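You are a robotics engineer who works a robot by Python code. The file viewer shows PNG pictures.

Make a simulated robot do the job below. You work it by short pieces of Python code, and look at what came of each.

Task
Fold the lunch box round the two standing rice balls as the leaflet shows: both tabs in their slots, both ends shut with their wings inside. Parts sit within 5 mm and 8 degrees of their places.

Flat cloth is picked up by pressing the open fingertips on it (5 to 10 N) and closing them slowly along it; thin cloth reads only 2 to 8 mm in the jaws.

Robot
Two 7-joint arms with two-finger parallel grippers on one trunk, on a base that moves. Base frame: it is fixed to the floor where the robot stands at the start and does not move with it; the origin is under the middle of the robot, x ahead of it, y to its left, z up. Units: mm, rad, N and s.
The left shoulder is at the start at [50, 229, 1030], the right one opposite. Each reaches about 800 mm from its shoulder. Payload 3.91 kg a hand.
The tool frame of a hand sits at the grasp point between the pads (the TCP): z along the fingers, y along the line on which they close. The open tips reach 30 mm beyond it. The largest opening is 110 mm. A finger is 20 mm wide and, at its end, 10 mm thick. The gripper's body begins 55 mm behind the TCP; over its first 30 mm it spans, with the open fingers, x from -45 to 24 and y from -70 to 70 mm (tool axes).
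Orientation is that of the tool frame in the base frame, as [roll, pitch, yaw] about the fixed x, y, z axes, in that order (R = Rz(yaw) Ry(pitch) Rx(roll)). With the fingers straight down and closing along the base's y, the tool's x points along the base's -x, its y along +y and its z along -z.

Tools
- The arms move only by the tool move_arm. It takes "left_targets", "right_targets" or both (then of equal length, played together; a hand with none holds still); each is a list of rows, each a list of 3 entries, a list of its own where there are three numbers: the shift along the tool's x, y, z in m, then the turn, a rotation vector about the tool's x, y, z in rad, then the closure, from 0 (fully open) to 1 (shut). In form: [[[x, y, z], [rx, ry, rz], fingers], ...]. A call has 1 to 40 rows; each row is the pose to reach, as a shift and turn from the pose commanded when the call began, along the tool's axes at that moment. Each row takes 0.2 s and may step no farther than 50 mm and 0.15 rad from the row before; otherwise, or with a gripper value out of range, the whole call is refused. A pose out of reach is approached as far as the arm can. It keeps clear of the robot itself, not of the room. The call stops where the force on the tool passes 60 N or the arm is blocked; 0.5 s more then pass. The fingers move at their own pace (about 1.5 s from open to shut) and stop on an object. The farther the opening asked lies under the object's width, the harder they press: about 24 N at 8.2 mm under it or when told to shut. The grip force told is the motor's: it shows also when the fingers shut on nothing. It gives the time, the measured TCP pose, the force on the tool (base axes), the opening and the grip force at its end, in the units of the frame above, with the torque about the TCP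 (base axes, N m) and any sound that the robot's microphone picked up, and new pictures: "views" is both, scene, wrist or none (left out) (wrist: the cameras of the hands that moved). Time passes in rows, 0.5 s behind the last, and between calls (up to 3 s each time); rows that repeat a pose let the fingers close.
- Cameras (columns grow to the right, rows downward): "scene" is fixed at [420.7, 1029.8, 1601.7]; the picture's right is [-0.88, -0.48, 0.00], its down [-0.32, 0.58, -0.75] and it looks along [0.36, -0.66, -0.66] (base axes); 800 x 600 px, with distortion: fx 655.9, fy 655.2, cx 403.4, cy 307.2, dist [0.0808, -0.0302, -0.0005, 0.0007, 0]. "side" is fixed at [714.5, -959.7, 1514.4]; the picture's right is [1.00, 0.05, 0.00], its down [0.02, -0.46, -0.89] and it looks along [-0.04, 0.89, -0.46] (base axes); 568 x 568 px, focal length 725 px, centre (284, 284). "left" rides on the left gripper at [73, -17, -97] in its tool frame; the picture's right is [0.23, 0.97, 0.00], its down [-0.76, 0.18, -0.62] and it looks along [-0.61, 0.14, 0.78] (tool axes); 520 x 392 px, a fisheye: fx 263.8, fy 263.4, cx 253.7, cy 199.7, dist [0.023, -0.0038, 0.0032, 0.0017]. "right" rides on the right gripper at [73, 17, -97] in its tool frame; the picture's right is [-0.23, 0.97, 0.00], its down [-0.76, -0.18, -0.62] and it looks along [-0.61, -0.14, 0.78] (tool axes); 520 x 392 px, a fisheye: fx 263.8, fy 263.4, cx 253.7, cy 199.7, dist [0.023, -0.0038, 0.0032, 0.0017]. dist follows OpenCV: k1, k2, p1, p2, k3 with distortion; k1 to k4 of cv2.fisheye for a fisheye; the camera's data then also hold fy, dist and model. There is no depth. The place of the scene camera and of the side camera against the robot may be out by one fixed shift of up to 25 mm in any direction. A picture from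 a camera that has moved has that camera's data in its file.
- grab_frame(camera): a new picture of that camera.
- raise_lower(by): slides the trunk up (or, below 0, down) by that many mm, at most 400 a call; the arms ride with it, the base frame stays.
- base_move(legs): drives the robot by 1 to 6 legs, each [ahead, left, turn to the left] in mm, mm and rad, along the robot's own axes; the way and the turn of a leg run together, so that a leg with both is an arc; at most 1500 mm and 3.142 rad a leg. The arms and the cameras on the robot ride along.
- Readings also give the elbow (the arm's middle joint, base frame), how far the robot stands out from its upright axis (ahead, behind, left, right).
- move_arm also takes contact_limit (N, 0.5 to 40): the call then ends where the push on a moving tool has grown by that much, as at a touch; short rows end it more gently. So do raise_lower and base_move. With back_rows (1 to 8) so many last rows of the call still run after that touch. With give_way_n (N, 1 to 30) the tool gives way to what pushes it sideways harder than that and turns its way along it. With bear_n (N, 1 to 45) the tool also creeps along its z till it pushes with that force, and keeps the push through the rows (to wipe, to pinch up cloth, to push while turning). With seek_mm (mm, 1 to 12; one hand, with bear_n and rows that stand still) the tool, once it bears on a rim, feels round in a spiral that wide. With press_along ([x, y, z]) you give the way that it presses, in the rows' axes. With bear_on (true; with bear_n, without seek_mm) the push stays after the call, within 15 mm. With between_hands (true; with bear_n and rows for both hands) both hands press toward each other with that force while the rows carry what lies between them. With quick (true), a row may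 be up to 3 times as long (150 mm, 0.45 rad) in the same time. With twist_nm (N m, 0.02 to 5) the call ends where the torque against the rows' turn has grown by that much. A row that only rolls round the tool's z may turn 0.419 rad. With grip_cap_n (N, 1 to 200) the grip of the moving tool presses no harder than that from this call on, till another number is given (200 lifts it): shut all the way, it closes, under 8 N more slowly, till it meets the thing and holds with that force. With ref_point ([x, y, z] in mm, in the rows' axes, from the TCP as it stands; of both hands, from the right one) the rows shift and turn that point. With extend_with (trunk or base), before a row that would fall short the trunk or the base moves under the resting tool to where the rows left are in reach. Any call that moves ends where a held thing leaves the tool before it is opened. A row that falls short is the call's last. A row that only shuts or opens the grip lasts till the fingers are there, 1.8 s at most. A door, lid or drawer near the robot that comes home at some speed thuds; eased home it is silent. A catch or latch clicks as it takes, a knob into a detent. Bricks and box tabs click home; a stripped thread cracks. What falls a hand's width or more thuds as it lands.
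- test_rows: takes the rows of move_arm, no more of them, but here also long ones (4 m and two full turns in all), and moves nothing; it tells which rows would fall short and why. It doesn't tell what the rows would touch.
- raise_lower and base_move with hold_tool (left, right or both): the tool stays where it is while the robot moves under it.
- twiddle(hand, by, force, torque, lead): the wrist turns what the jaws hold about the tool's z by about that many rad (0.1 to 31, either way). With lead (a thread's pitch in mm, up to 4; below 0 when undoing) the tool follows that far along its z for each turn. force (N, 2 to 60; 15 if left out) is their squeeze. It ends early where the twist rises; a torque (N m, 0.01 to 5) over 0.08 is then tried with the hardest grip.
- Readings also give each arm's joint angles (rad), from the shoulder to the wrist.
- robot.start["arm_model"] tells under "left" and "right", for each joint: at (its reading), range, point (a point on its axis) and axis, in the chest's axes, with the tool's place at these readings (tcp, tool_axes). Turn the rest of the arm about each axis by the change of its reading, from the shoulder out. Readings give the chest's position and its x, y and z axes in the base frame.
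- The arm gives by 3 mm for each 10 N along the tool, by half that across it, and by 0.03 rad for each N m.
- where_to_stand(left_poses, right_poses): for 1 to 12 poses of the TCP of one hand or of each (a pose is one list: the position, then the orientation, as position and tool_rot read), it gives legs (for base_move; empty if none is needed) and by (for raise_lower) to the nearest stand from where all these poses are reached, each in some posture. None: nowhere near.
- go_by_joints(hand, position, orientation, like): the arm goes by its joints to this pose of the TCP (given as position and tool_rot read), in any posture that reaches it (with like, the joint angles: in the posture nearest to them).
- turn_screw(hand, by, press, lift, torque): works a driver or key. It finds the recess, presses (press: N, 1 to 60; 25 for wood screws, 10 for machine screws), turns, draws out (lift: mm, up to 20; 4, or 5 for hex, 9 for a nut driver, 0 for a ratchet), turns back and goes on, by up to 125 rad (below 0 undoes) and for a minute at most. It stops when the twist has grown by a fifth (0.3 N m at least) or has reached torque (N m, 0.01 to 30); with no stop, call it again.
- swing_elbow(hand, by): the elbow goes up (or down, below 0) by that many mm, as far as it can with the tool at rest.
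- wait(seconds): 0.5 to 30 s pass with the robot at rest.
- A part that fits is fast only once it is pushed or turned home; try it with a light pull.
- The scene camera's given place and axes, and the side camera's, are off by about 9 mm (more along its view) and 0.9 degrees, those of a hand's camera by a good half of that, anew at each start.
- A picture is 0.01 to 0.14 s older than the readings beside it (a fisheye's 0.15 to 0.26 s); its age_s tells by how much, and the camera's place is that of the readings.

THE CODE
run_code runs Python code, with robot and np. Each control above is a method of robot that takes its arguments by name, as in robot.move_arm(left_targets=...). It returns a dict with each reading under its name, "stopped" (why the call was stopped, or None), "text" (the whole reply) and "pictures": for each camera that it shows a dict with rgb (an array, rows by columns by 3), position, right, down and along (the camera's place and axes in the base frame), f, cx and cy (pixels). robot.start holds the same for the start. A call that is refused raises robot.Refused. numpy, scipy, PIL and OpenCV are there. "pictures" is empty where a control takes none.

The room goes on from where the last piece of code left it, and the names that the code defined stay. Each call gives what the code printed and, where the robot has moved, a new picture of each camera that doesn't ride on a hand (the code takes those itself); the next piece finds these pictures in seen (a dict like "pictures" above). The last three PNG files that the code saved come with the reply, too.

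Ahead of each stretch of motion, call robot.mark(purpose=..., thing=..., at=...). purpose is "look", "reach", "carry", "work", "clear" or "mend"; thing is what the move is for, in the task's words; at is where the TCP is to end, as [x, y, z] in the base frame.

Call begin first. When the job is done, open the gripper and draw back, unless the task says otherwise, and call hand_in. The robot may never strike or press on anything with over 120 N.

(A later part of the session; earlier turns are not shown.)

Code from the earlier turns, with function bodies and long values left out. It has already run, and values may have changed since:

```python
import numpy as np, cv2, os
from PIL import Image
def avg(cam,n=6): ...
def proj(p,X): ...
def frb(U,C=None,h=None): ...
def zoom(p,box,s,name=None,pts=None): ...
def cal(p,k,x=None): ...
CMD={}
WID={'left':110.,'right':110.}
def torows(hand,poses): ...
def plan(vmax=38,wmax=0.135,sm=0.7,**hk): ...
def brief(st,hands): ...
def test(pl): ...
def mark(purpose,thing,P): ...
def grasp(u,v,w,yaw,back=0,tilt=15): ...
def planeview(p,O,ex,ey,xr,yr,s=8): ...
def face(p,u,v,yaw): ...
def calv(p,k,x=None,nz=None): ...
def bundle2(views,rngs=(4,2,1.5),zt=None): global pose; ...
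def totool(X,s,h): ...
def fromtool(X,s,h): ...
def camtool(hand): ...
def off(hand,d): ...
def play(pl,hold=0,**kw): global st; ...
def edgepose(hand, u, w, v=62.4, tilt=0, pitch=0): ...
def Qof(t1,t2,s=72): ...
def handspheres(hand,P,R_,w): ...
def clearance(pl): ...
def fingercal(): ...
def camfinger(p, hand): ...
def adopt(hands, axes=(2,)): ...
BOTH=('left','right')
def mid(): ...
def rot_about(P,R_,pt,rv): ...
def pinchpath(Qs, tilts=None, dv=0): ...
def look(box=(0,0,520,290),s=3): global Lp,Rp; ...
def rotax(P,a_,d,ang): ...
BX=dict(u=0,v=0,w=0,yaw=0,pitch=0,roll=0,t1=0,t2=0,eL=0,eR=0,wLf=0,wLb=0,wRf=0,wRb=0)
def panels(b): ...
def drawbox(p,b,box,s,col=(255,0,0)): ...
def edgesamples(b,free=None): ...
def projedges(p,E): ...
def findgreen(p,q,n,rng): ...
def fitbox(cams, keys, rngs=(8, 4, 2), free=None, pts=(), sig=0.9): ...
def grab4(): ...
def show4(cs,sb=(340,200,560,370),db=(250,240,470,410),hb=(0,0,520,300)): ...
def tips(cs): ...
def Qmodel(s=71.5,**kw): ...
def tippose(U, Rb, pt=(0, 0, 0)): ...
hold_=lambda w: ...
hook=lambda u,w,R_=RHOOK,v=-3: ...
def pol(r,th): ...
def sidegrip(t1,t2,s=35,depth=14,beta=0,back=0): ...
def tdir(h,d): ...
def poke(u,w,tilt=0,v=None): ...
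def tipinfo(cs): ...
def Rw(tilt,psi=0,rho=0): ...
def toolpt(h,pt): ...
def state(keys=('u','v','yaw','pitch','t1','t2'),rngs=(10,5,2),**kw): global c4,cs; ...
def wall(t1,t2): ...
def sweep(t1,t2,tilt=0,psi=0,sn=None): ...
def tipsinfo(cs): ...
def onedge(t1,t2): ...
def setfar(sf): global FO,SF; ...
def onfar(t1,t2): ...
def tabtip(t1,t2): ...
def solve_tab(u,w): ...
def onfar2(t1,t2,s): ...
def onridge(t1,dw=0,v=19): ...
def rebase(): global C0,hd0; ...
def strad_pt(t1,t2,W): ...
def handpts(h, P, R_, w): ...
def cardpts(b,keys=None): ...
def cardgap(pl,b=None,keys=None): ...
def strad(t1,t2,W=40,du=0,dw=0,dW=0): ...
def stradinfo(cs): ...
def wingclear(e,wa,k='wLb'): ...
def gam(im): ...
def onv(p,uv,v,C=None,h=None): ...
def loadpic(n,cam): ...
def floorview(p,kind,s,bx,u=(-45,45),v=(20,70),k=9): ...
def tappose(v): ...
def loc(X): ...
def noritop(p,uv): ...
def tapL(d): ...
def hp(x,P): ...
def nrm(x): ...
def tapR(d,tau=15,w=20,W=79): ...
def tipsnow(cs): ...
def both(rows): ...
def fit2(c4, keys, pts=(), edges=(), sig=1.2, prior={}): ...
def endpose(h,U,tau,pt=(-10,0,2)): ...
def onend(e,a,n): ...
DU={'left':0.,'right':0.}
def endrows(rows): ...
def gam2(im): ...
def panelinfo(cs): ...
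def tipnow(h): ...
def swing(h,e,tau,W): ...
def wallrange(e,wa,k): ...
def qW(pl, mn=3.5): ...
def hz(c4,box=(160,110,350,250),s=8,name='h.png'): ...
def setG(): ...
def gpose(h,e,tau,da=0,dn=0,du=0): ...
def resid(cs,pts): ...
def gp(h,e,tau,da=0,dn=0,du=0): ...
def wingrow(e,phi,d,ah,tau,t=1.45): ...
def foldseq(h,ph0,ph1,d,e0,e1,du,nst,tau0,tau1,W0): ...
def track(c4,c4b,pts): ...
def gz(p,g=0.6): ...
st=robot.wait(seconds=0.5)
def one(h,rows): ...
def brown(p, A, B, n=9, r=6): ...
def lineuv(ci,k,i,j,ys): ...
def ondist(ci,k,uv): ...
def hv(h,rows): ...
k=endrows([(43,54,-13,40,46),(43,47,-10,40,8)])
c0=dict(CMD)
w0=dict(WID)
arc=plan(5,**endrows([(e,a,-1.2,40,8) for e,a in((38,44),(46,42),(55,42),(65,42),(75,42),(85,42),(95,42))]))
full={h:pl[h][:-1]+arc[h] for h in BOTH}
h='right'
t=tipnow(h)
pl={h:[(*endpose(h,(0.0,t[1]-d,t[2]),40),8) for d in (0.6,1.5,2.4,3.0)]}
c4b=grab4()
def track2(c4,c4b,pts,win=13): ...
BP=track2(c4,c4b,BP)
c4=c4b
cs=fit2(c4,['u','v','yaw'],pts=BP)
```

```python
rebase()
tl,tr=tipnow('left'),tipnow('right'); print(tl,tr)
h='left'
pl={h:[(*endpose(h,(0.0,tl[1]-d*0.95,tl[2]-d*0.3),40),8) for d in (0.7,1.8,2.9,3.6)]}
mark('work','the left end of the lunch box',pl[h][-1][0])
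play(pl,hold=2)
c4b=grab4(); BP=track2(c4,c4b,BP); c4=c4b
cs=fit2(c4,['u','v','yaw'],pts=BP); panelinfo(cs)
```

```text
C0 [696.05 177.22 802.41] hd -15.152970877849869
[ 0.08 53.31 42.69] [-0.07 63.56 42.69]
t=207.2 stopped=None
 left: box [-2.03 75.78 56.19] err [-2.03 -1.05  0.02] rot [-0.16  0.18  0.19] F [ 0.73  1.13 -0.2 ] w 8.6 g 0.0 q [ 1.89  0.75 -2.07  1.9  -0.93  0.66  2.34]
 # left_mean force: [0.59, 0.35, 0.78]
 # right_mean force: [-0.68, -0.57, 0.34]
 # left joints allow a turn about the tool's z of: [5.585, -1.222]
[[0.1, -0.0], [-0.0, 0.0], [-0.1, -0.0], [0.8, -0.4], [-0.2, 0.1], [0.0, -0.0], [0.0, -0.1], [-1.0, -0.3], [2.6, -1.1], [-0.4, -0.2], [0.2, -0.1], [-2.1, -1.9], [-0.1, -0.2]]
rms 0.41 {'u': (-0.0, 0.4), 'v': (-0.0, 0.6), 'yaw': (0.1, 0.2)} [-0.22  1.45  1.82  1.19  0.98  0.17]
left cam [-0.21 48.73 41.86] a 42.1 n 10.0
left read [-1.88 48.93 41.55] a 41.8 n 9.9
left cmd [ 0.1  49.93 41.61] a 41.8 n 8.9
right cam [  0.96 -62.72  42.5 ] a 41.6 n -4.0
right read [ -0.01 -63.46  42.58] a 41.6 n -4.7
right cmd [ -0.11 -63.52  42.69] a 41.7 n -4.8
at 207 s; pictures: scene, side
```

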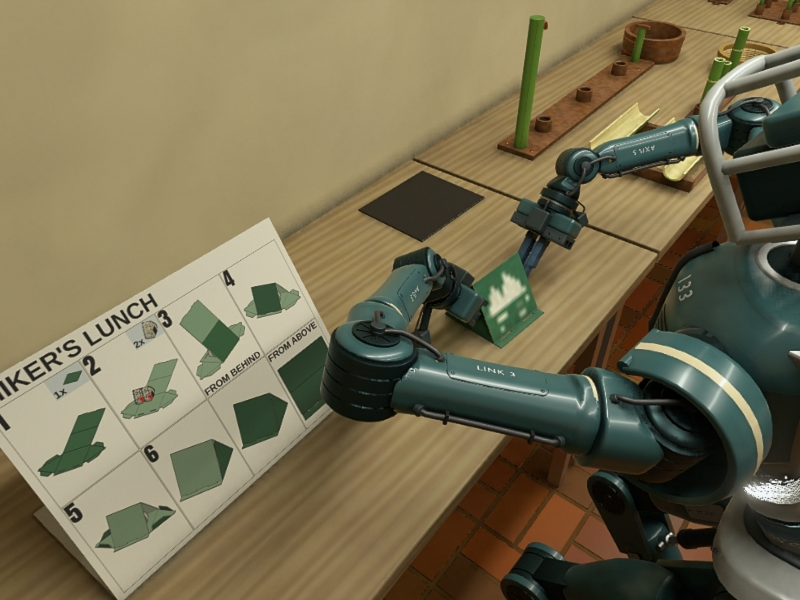

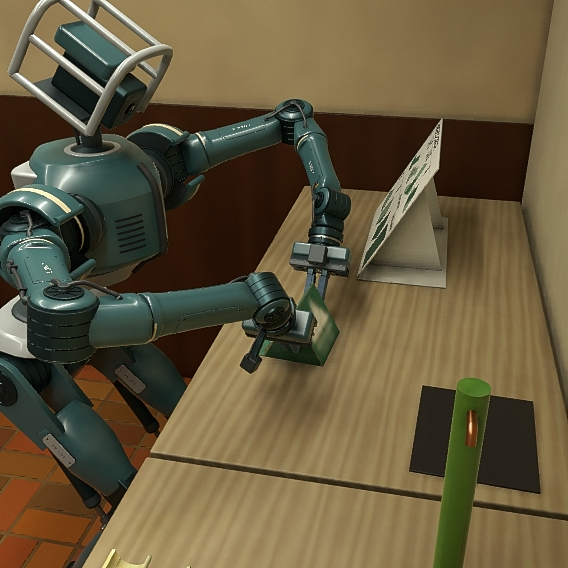

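```python
tl,tr=tipnow('left'),tipnow('right'); DU.update(left=0.,right=0.)
sl=[(51,42),(54,42.5),(58,43),(62,43),(66,43),(71,43),(78,44),(85,45),(90,46),(92,46)]
sr=[63.6,63.7,64,65.5,68,72,78,85,90,92]
Ws=[8,8,8,8,8,22,38,54,70,70]
pl={'left':[(*endpose('left',(0,v,w),40),W) for (v,w),W in zip(sl,Ws)],'right':[(*endpose('right',(0,v,w),40),W) for v,(_,w),W in zip(sr,sl,Ws)]}
clearance(pl)
mark('clear','both ends of the lunch box',pl['left'][-1][0])
play(pl,hold=2)
c4=grab4()
Image.fromarray(np.vstack([zoom(gz(c4[2][1]),(130,90,370,280),5.2),zoom(gz(c4[3][1]),(140,90,380,280),5.2)])).save('h.png')
Image.fromarray(np.hstack([zoom(gz(c4[0][1]),(440,240,555,355),7),zoom(gz(c4[1][1]),(245,270,345,385),7)])).save('f.png')
```

```text
hand-hand 119.0 0 leaflet 81.0 9 table 59.0 q {'left': array([ 1.89,  0.88, -2.06,  1.91, -0.9 ,  0.75,  2.24]), 'right': array([ 1.68,  0.95, -1.79,  1.86, -1.01,  0.93,  2.24])}
t=209.7 stopped=None
 left: box [ -1.99 118.89  60.49] err [-1.99 -0.06 -0.07] rot [-0.22 -0.05  0.19] F [ 0.2  -0.36  0.2 ] w 70.3 g 0.1 q [ 1.89  0.88 -2.06  1.91 -0.9   0.75  2.24]
 right: box [   0.24 -117.76   60.19] err [ 0.24  1.19 -0.37] rot [ 0.01 -0.11  0.12] F [ 0.81 -0.3   0.3 ] w 70.6 g 0.1 q [ 1.67  0.95 -1.78  1.86 -1.02  0.92  2.24]
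 # left_mean force: [0.18, 0.25, 0.11]
 # right_mean force: [0.16, 0.36, 0.24]
 # left joints allow a turn about the tool's z of: [5.411, -1.222]
 # right joints allow a turn about the tool's z of: [1.222, -5.411]
at 210 s; pictures: scene, side, h.png, f.png
```

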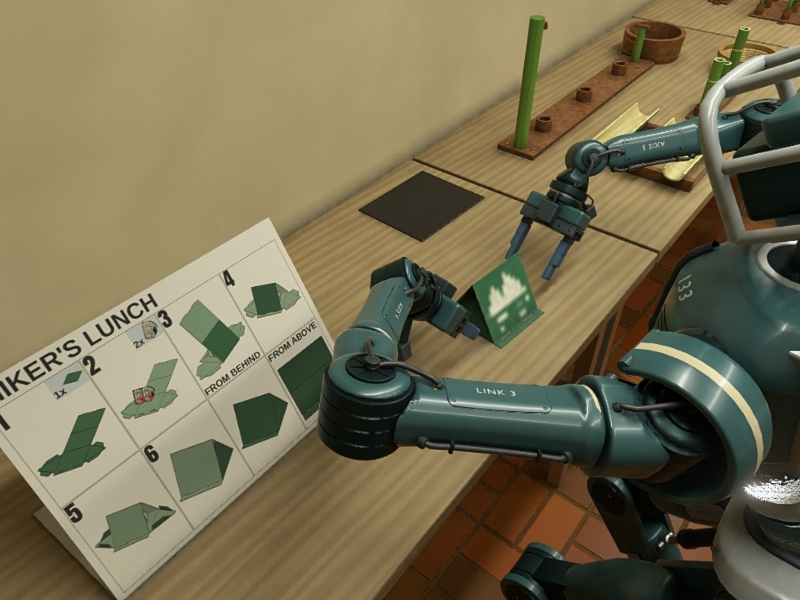

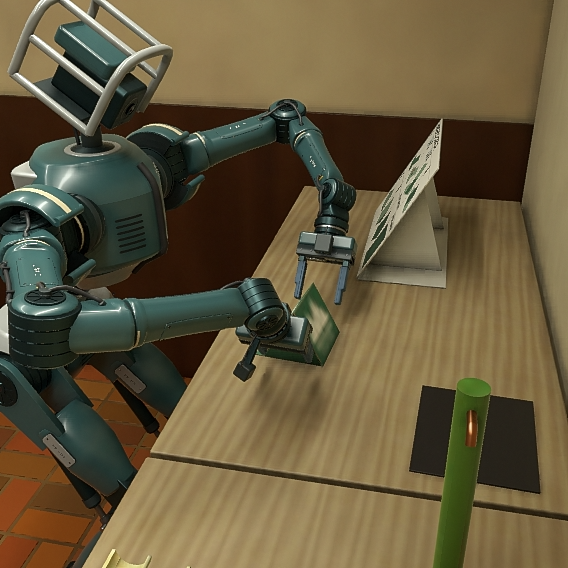

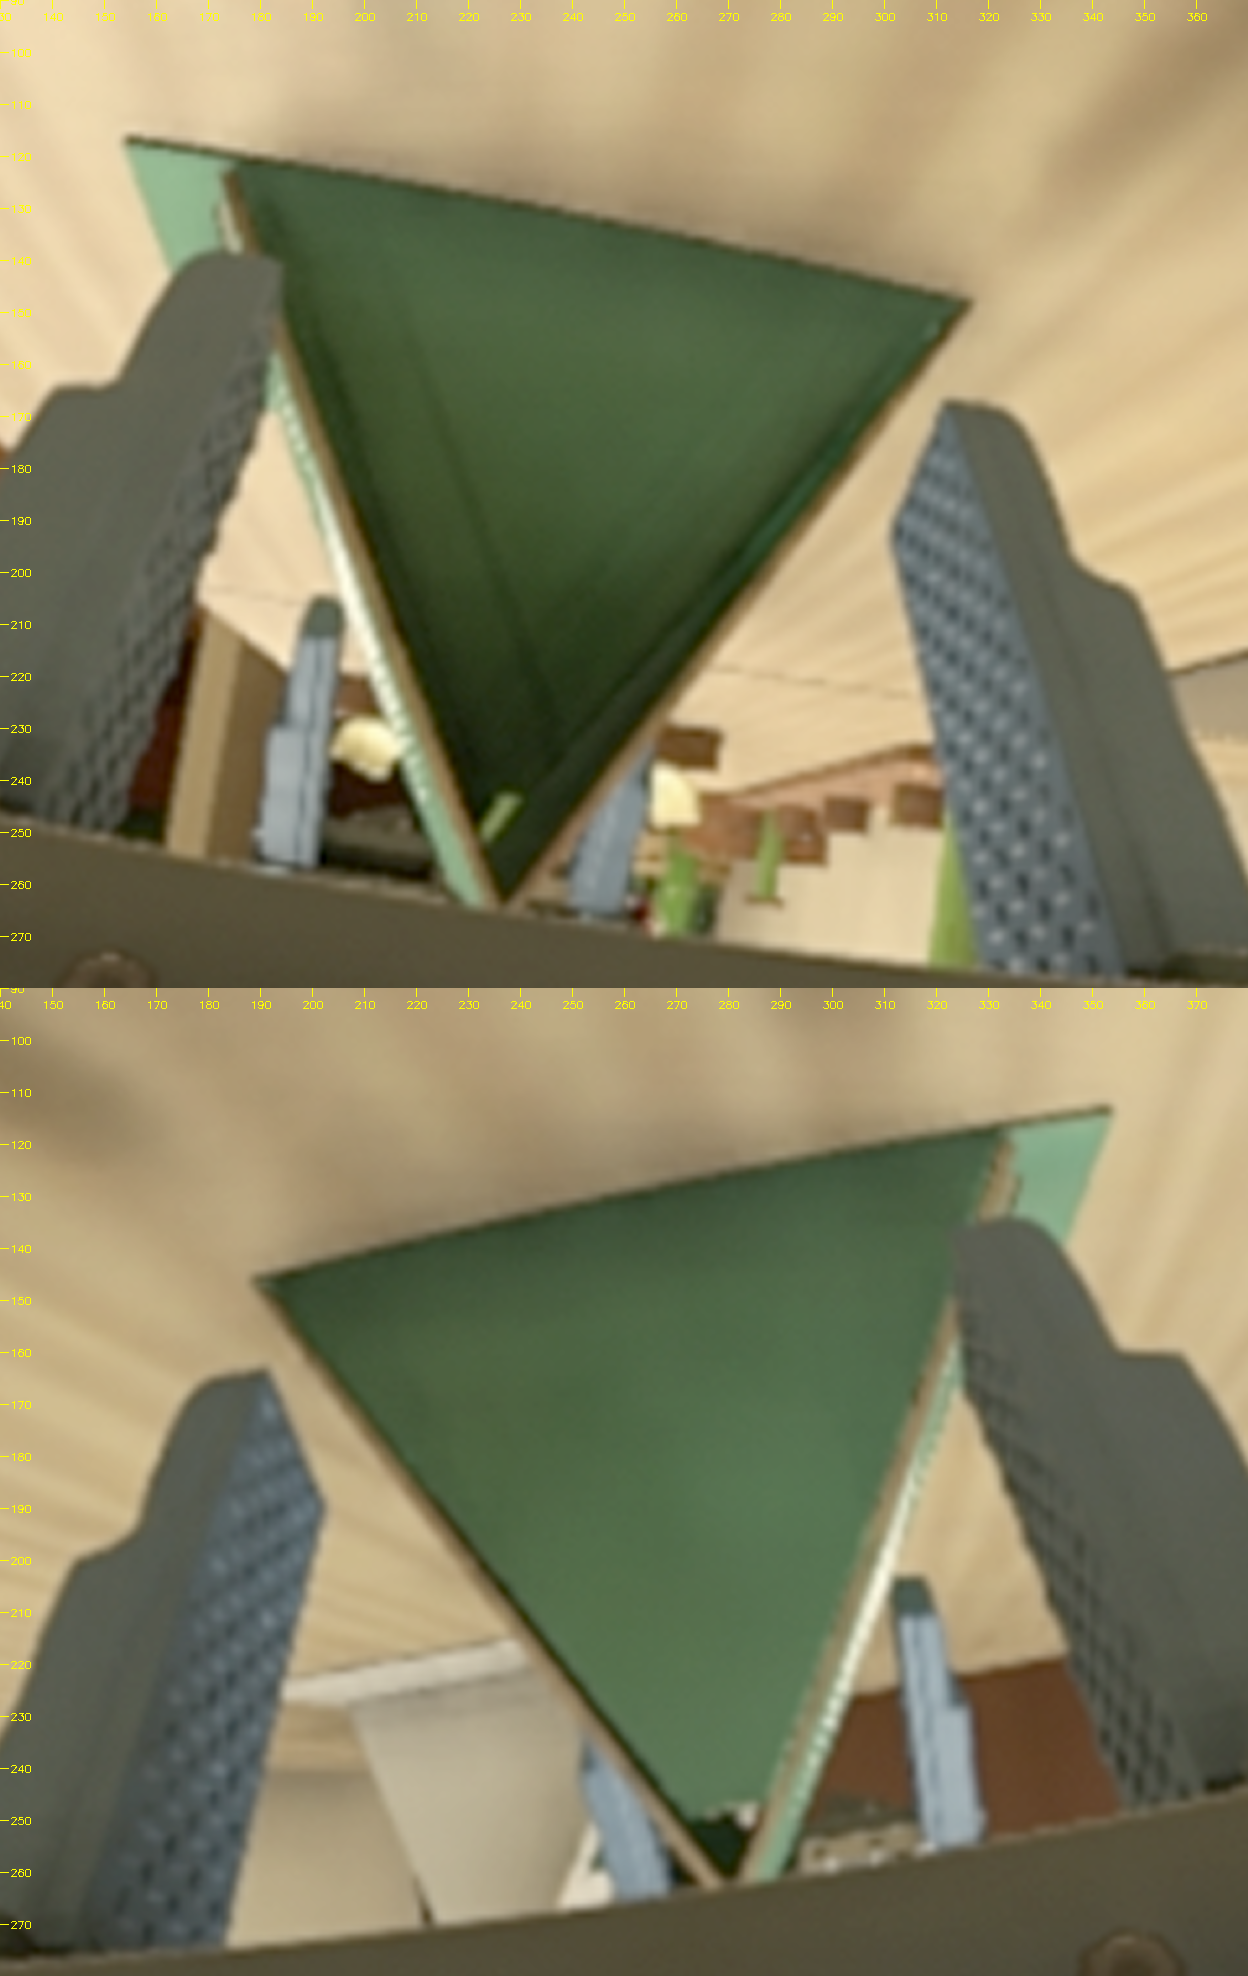

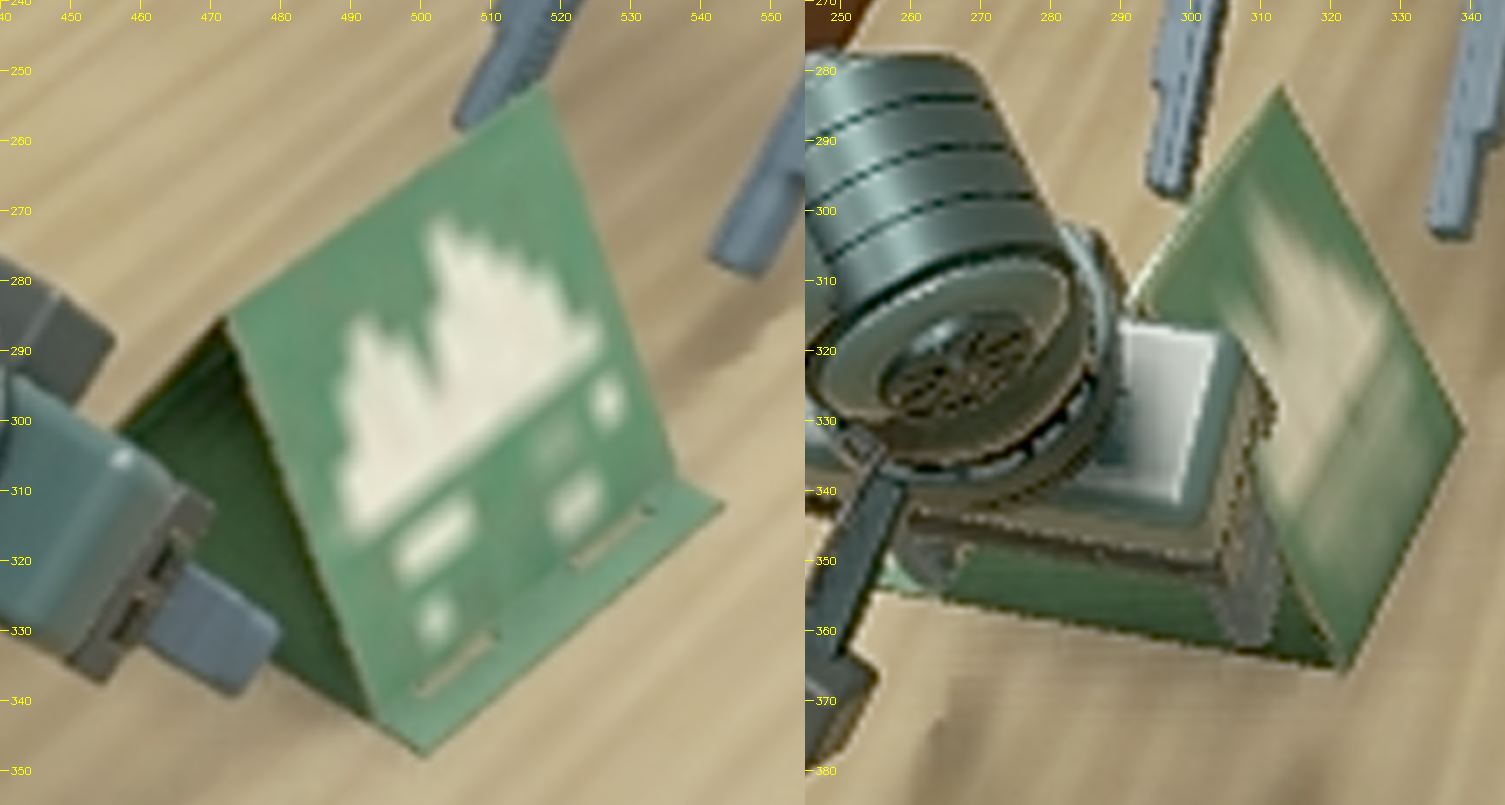

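```python
c4=[('scene',calv(avg('scene',6),'scene')),('side',calv(avg('side',6),'side')),('left',cal(avg('left',10),'left')),('right',cal(avg('right',6),'right'))]
def stretch(p,lo,hi,g=0.7): q=dict(p); q['rgb']=(255*np.clip((p['rgb'].astype(float)-lo)/(hi-lo),0,1)**g).astype(np.uint8); return q
BP=[(0,'base',3,(543.7,312.2)),(0,'base',0,(500.6,347.9)),(0,'back',2,(517.6,251.7)),(0,'back',1,(472.3,284.8)),(1,'back',1,(312.6,282.4)),(1,'base',1,(339.3,331.6)),(1,'base',2,(322.4,365.8)),(2,'base',0,(153.7,116.5)),(2,'base',1,(317,147.7)),(3,'base',2,(188.3,146.3)),(3,'base',3,(353.8,113.2))]
cs=fit2(c4,['u','v','yaw'],pts=BP); resid(cs,BP)
Image.fromarray(zoom(stretch(cs[2],0,55),(170,140,320,275),10)).save('h.png')
Image.fromarray(zoom(stretch(cs[0],0,70),(445,275,505,350),16)).save('f.png')
for e in (90,95,100,105,110):
    pn=panels({**BX,'eL':e,'eR':e}); print(e,proj(cs[2],frb(pn['endL'][[2,3,4,5]])).round(1).tolist(),proj(cs[3],frb(pn['endR'][[3,4]])).round(1).tolist(),proj(cs[0],frb(pn['endL'][[3,4,5]])).round(1).tolist())
```

```text
rms 0.28 {'u': (-0.1, 0.4), 'v': (0.2, 0.6), 'yaw': (0.2, 0.3)} [0.4  1.18 2.12 0.4  0.61 0.04]
[(0, 'base', 3, [0.0, -0.2]), (0, 'base', 0, [0.2, 0.2]), (0, 'back', 2, [-0.1, 0.7]), (0, 'back', 1, [-0.4, 1.0]), (1, 'back', 1, [-0.2, 0.4]), (1, 'base', 1, [0.0, 0.1]), (1, 'base', 2, [0.2, 0.2]), (2, 'base', 0, [0.2, -0.1]), (2, 'base', 1, [-0.2, 0.2]), (3, 'base', 2, [0.0, 0.1]), (3, 'base', 3, [0.0, -0.0])]
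90 [[213.7, 229.4], [220.0, 247.1], [235.2, 249.4], [246.2, 234.7]] [[287.2, 246.7], [271.7, 249.2]] [[474.0, 292.5], [469.2, 289.8], [466.0, 293.2]]
95 [[213.6, 229.7], [219.6, 246.7], [234.1, 248.9], [244.9, 234.8]] [[287.7, 246.3], [272.8, 248.7]] [[476.8, 290.6], [472.0, 287.8], [468.5, 291.5]]
100 [[213.6, 229.2], [219.3, 245.4], [233.3, 247.6], [243.8, 234.1]] [[288.0, 245.0], [273.7, 247.3]] [[479.6, 288.9], [474.8, 286.2], [470.9, 290.1]]
105 [[213.7, 228.0], [219.2, 243.4], [232.7, 245.6], [242.9, 232.7]] [[288.2, 243.0], [274.4, 245.2]] [[482.2, 287.7], [477.4, 285.0], [473.2, 289.0]]
110 [[213.9, 226.1], [219.2, 240.8], [232.2, 242.9], [242.2, 230.7]] [[288.2, 240.3], [274.9, 242.4]] [[484.8, 286.7], [480.0, 284.1], [475.4, 288.2]]
at 210 s; pictures: h.png, f.png
```

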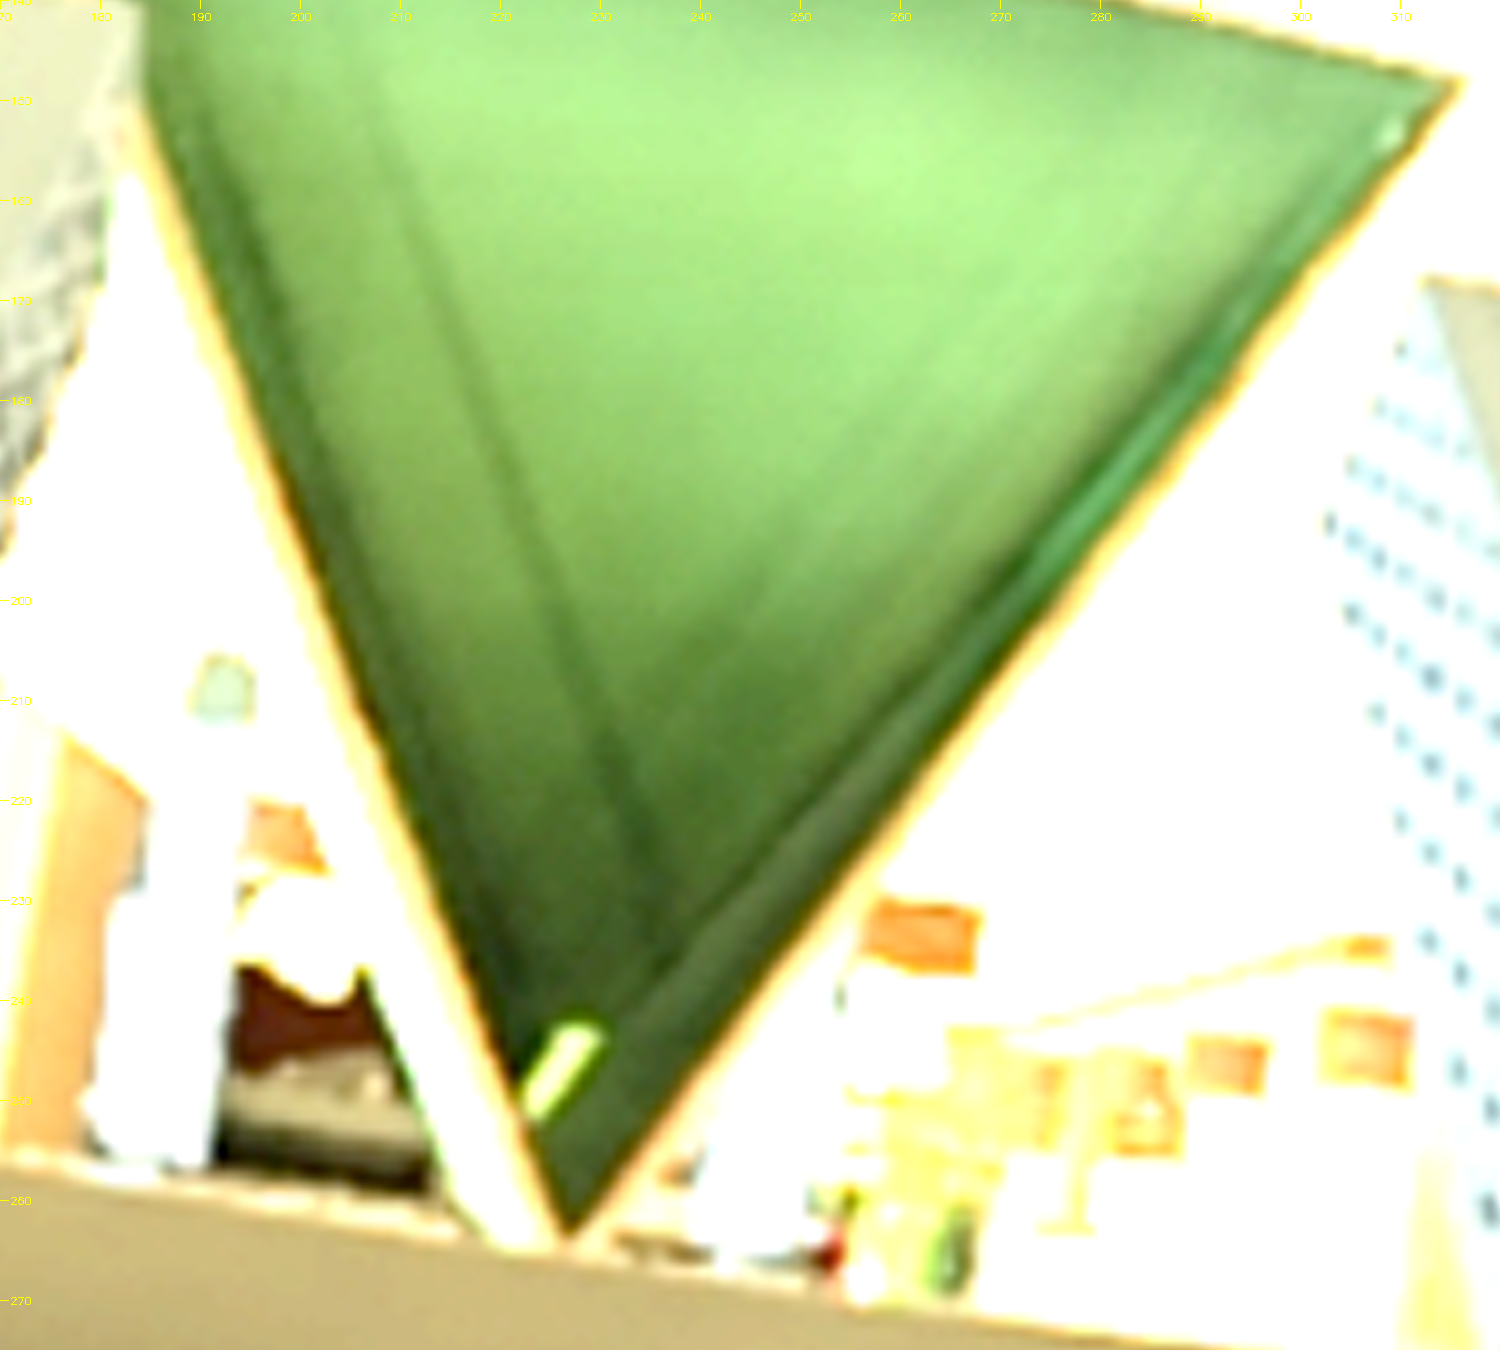

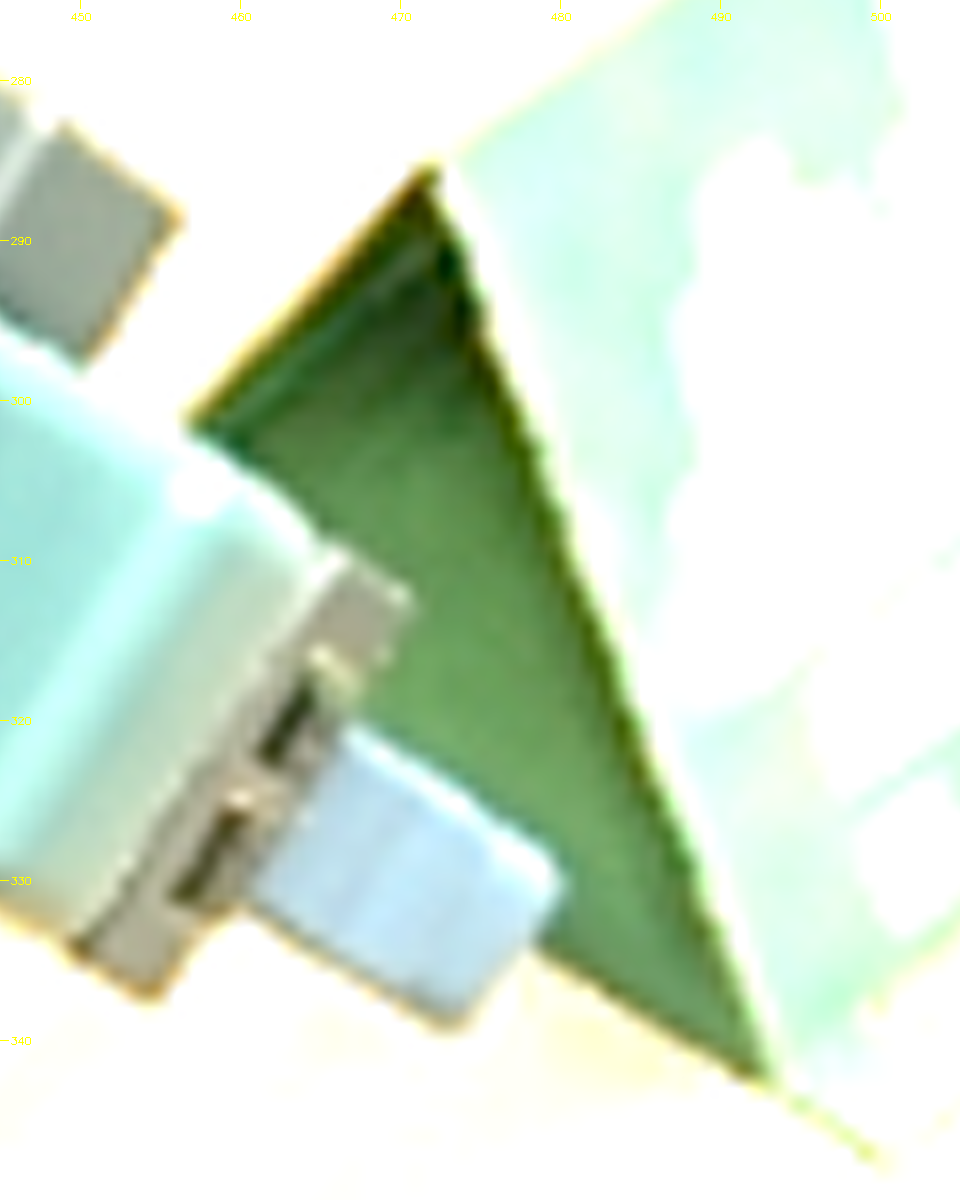

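```python
import linecache,re,os
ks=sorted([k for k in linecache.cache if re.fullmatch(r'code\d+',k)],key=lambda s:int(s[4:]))
print(len(ks),ks[0],ks[-1])
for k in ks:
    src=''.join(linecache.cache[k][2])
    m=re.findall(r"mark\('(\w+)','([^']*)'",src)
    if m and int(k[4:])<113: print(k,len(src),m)
print(os.listdir('.')[:50])
```

```text
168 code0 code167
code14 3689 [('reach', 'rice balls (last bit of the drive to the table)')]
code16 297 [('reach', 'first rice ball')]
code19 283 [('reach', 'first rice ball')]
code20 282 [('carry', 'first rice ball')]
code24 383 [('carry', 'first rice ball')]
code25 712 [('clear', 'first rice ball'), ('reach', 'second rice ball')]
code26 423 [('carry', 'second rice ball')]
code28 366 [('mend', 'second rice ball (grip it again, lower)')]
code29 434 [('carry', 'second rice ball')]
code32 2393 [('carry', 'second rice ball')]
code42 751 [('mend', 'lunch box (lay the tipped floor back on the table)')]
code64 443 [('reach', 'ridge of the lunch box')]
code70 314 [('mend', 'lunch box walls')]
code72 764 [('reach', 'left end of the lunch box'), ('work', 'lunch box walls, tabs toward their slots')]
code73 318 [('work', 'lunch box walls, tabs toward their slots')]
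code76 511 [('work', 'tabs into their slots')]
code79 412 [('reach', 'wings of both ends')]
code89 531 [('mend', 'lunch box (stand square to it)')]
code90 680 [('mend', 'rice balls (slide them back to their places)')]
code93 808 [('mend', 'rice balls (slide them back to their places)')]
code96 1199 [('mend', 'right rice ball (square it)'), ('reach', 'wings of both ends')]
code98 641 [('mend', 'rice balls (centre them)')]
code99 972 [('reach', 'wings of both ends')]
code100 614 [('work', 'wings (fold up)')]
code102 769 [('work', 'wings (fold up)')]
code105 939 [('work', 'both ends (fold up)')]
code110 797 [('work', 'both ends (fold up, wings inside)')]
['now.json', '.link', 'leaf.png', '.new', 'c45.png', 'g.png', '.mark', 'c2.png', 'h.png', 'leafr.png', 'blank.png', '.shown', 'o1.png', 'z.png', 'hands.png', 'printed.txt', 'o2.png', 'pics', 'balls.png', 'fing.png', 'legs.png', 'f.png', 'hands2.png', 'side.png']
at 210 s; pictures: none, as the robot has not moved
```

```python
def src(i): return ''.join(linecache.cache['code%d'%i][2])
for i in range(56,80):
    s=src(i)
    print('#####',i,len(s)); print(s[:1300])
```

```text
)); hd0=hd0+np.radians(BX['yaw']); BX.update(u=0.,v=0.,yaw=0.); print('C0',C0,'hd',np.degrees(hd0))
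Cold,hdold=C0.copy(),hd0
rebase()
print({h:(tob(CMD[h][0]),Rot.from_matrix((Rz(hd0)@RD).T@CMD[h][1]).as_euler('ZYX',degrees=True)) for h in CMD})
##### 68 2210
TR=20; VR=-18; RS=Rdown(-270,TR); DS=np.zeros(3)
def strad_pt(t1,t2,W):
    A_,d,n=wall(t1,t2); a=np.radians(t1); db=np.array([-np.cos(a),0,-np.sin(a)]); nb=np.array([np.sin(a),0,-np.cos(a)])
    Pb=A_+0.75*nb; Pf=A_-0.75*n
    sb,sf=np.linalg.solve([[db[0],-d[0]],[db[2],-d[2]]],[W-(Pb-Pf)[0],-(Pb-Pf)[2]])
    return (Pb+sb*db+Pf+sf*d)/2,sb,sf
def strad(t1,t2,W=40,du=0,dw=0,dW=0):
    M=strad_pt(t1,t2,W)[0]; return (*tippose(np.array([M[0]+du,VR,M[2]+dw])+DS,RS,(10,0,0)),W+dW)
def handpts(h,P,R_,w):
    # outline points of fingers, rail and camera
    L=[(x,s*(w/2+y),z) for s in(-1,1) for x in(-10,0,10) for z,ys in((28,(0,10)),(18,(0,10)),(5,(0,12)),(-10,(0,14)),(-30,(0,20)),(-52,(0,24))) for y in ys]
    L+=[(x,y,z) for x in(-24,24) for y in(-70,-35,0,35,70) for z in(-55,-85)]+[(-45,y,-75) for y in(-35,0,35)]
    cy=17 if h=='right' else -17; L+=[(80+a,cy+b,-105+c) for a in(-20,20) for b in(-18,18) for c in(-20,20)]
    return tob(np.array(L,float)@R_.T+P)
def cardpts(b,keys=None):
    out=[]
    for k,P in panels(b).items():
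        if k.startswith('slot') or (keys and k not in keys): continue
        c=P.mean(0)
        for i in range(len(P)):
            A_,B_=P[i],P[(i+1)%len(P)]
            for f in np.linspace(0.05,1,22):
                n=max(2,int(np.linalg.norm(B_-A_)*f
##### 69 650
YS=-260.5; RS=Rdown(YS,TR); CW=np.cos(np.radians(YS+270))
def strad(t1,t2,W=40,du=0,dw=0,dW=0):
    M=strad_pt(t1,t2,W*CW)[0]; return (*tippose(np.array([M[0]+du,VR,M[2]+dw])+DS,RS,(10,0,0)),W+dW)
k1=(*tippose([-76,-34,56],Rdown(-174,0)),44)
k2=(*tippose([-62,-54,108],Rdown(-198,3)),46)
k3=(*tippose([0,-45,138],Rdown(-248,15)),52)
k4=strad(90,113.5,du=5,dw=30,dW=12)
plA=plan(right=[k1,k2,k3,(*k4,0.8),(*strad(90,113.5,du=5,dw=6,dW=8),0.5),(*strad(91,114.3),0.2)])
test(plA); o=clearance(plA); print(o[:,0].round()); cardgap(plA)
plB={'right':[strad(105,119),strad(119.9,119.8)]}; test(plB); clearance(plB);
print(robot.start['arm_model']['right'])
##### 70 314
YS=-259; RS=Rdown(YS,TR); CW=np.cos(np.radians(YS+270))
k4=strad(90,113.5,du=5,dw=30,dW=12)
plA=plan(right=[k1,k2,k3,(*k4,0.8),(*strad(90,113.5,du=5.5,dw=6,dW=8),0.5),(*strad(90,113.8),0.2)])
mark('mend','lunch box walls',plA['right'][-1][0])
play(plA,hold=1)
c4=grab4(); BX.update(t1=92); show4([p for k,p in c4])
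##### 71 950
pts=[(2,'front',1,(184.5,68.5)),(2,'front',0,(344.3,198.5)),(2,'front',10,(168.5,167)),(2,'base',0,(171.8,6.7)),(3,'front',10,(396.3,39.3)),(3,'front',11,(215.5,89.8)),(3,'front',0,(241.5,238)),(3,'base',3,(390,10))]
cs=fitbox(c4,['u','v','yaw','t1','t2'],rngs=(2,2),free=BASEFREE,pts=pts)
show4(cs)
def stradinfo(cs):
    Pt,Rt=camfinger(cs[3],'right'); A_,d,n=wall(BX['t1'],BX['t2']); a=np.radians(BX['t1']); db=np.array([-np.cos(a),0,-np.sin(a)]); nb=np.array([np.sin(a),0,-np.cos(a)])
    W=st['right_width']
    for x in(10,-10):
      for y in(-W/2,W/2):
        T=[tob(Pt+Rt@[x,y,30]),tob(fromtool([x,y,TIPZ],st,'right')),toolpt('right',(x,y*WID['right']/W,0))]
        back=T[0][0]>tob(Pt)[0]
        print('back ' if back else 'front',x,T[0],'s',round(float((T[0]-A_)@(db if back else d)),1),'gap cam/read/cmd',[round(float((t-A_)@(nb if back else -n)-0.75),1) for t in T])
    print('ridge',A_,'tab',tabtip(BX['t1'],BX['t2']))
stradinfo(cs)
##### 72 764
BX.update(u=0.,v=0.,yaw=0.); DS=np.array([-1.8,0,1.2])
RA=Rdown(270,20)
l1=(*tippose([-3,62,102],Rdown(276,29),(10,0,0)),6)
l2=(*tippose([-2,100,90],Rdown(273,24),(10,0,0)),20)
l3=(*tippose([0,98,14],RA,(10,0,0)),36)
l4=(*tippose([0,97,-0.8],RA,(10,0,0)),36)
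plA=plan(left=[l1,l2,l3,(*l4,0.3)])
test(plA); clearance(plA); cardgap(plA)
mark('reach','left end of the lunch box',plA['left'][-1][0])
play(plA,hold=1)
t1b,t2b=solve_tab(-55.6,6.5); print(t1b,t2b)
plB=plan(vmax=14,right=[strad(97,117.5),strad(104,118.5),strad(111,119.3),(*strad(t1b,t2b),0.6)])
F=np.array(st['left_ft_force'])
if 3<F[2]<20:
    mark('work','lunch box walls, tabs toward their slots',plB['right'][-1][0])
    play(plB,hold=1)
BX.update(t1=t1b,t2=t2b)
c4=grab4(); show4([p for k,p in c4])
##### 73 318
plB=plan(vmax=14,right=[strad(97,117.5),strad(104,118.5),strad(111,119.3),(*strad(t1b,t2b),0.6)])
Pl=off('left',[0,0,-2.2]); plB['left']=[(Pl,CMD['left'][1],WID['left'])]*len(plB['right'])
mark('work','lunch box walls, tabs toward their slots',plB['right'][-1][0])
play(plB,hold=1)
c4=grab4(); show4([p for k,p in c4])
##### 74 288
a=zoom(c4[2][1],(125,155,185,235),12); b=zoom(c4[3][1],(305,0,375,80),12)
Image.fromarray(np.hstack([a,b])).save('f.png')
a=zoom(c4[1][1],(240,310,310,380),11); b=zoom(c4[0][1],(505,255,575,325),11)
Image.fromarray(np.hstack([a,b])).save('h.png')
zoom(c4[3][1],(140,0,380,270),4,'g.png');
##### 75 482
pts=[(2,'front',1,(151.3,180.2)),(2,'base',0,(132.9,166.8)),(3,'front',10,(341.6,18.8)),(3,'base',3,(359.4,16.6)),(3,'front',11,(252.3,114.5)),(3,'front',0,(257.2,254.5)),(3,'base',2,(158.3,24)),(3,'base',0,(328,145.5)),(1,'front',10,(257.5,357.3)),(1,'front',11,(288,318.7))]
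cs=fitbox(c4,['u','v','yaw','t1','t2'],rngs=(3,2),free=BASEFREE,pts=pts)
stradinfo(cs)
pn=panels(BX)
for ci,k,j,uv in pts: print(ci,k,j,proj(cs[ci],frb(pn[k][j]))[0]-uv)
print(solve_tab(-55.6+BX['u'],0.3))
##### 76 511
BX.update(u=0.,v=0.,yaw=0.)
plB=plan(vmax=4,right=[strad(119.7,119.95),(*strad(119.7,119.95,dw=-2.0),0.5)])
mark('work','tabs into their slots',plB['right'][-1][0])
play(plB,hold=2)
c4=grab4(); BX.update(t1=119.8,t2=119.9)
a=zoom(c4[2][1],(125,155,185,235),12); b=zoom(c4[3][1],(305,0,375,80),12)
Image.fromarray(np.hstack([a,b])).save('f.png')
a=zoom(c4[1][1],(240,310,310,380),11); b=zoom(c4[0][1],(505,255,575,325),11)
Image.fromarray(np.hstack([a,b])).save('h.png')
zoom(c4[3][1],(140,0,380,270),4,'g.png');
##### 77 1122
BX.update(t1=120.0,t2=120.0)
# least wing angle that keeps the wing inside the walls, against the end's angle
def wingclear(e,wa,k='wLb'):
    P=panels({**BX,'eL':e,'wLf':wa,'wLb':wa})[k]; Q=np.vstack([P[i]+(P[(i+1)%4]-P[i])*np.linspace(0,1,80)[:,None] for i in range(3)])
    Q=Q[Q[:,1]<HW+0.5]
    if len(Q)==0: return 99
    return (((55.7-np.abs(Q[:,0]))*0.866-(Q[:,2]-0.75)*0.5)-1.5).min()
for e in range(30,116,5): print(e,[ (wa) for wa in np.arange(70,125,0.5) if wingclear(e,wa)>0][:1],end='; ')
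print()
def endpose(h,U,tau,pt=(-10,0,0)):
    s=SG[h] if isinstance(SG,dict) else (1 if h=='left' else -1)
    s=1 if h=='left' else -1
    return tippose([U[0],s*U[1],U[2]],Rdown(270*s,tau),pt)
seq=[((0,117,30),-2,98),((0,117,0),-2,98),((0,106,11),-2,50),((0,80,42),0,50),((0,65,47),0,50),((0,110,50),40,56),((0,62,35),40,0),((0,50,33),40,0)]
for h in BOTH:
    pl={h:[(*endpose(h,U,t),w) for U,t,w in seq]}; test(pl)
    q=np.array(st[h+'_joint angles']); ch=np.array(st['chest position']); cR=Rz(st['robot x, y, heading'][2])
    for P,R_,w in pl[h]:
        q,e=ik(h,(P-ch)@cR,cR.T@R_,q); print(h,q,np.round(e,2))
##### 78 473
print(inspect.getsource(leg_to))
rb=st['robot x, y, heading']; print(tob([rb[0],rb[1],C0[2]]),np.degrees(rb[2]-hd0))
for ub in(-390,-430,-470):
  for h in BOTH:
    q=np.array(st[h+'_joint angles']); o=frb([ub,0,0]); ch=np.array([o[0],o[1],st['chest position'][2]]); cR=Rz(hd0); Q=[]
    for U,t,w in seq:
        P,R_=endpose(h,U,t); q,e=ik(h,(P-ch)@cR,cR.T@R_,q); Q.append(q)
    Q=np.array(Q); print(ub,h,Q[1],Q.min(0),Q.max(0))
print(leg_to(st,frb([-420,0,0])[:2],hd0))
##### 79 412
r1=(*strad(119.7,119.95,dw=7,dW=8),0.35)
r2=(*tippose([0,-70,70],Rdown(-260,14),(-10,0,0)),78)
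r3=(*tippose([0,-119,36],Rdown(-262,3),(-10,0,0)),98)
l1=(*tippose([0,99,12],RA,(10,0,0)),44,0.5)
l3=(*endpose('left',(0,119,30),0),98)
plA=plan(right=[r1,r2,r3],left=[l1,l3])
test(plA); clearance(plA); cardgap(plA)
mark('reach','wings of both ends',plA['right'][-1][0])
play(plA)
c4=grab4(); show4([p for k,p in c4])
at 210 s; pictures: none, as the robot has not moved
```

```python
im=Image.open('leafr.png'); print(im.size); im.save('f.png')
p=calv(avg('scene',4),'scene'); Image.fromarray(p['rgb']).resize((1600,1200),Image.BICUBIC).save('h.png')
```

```text
(1600, 1100)
at 210 s; pictures: f.png, h.png
```

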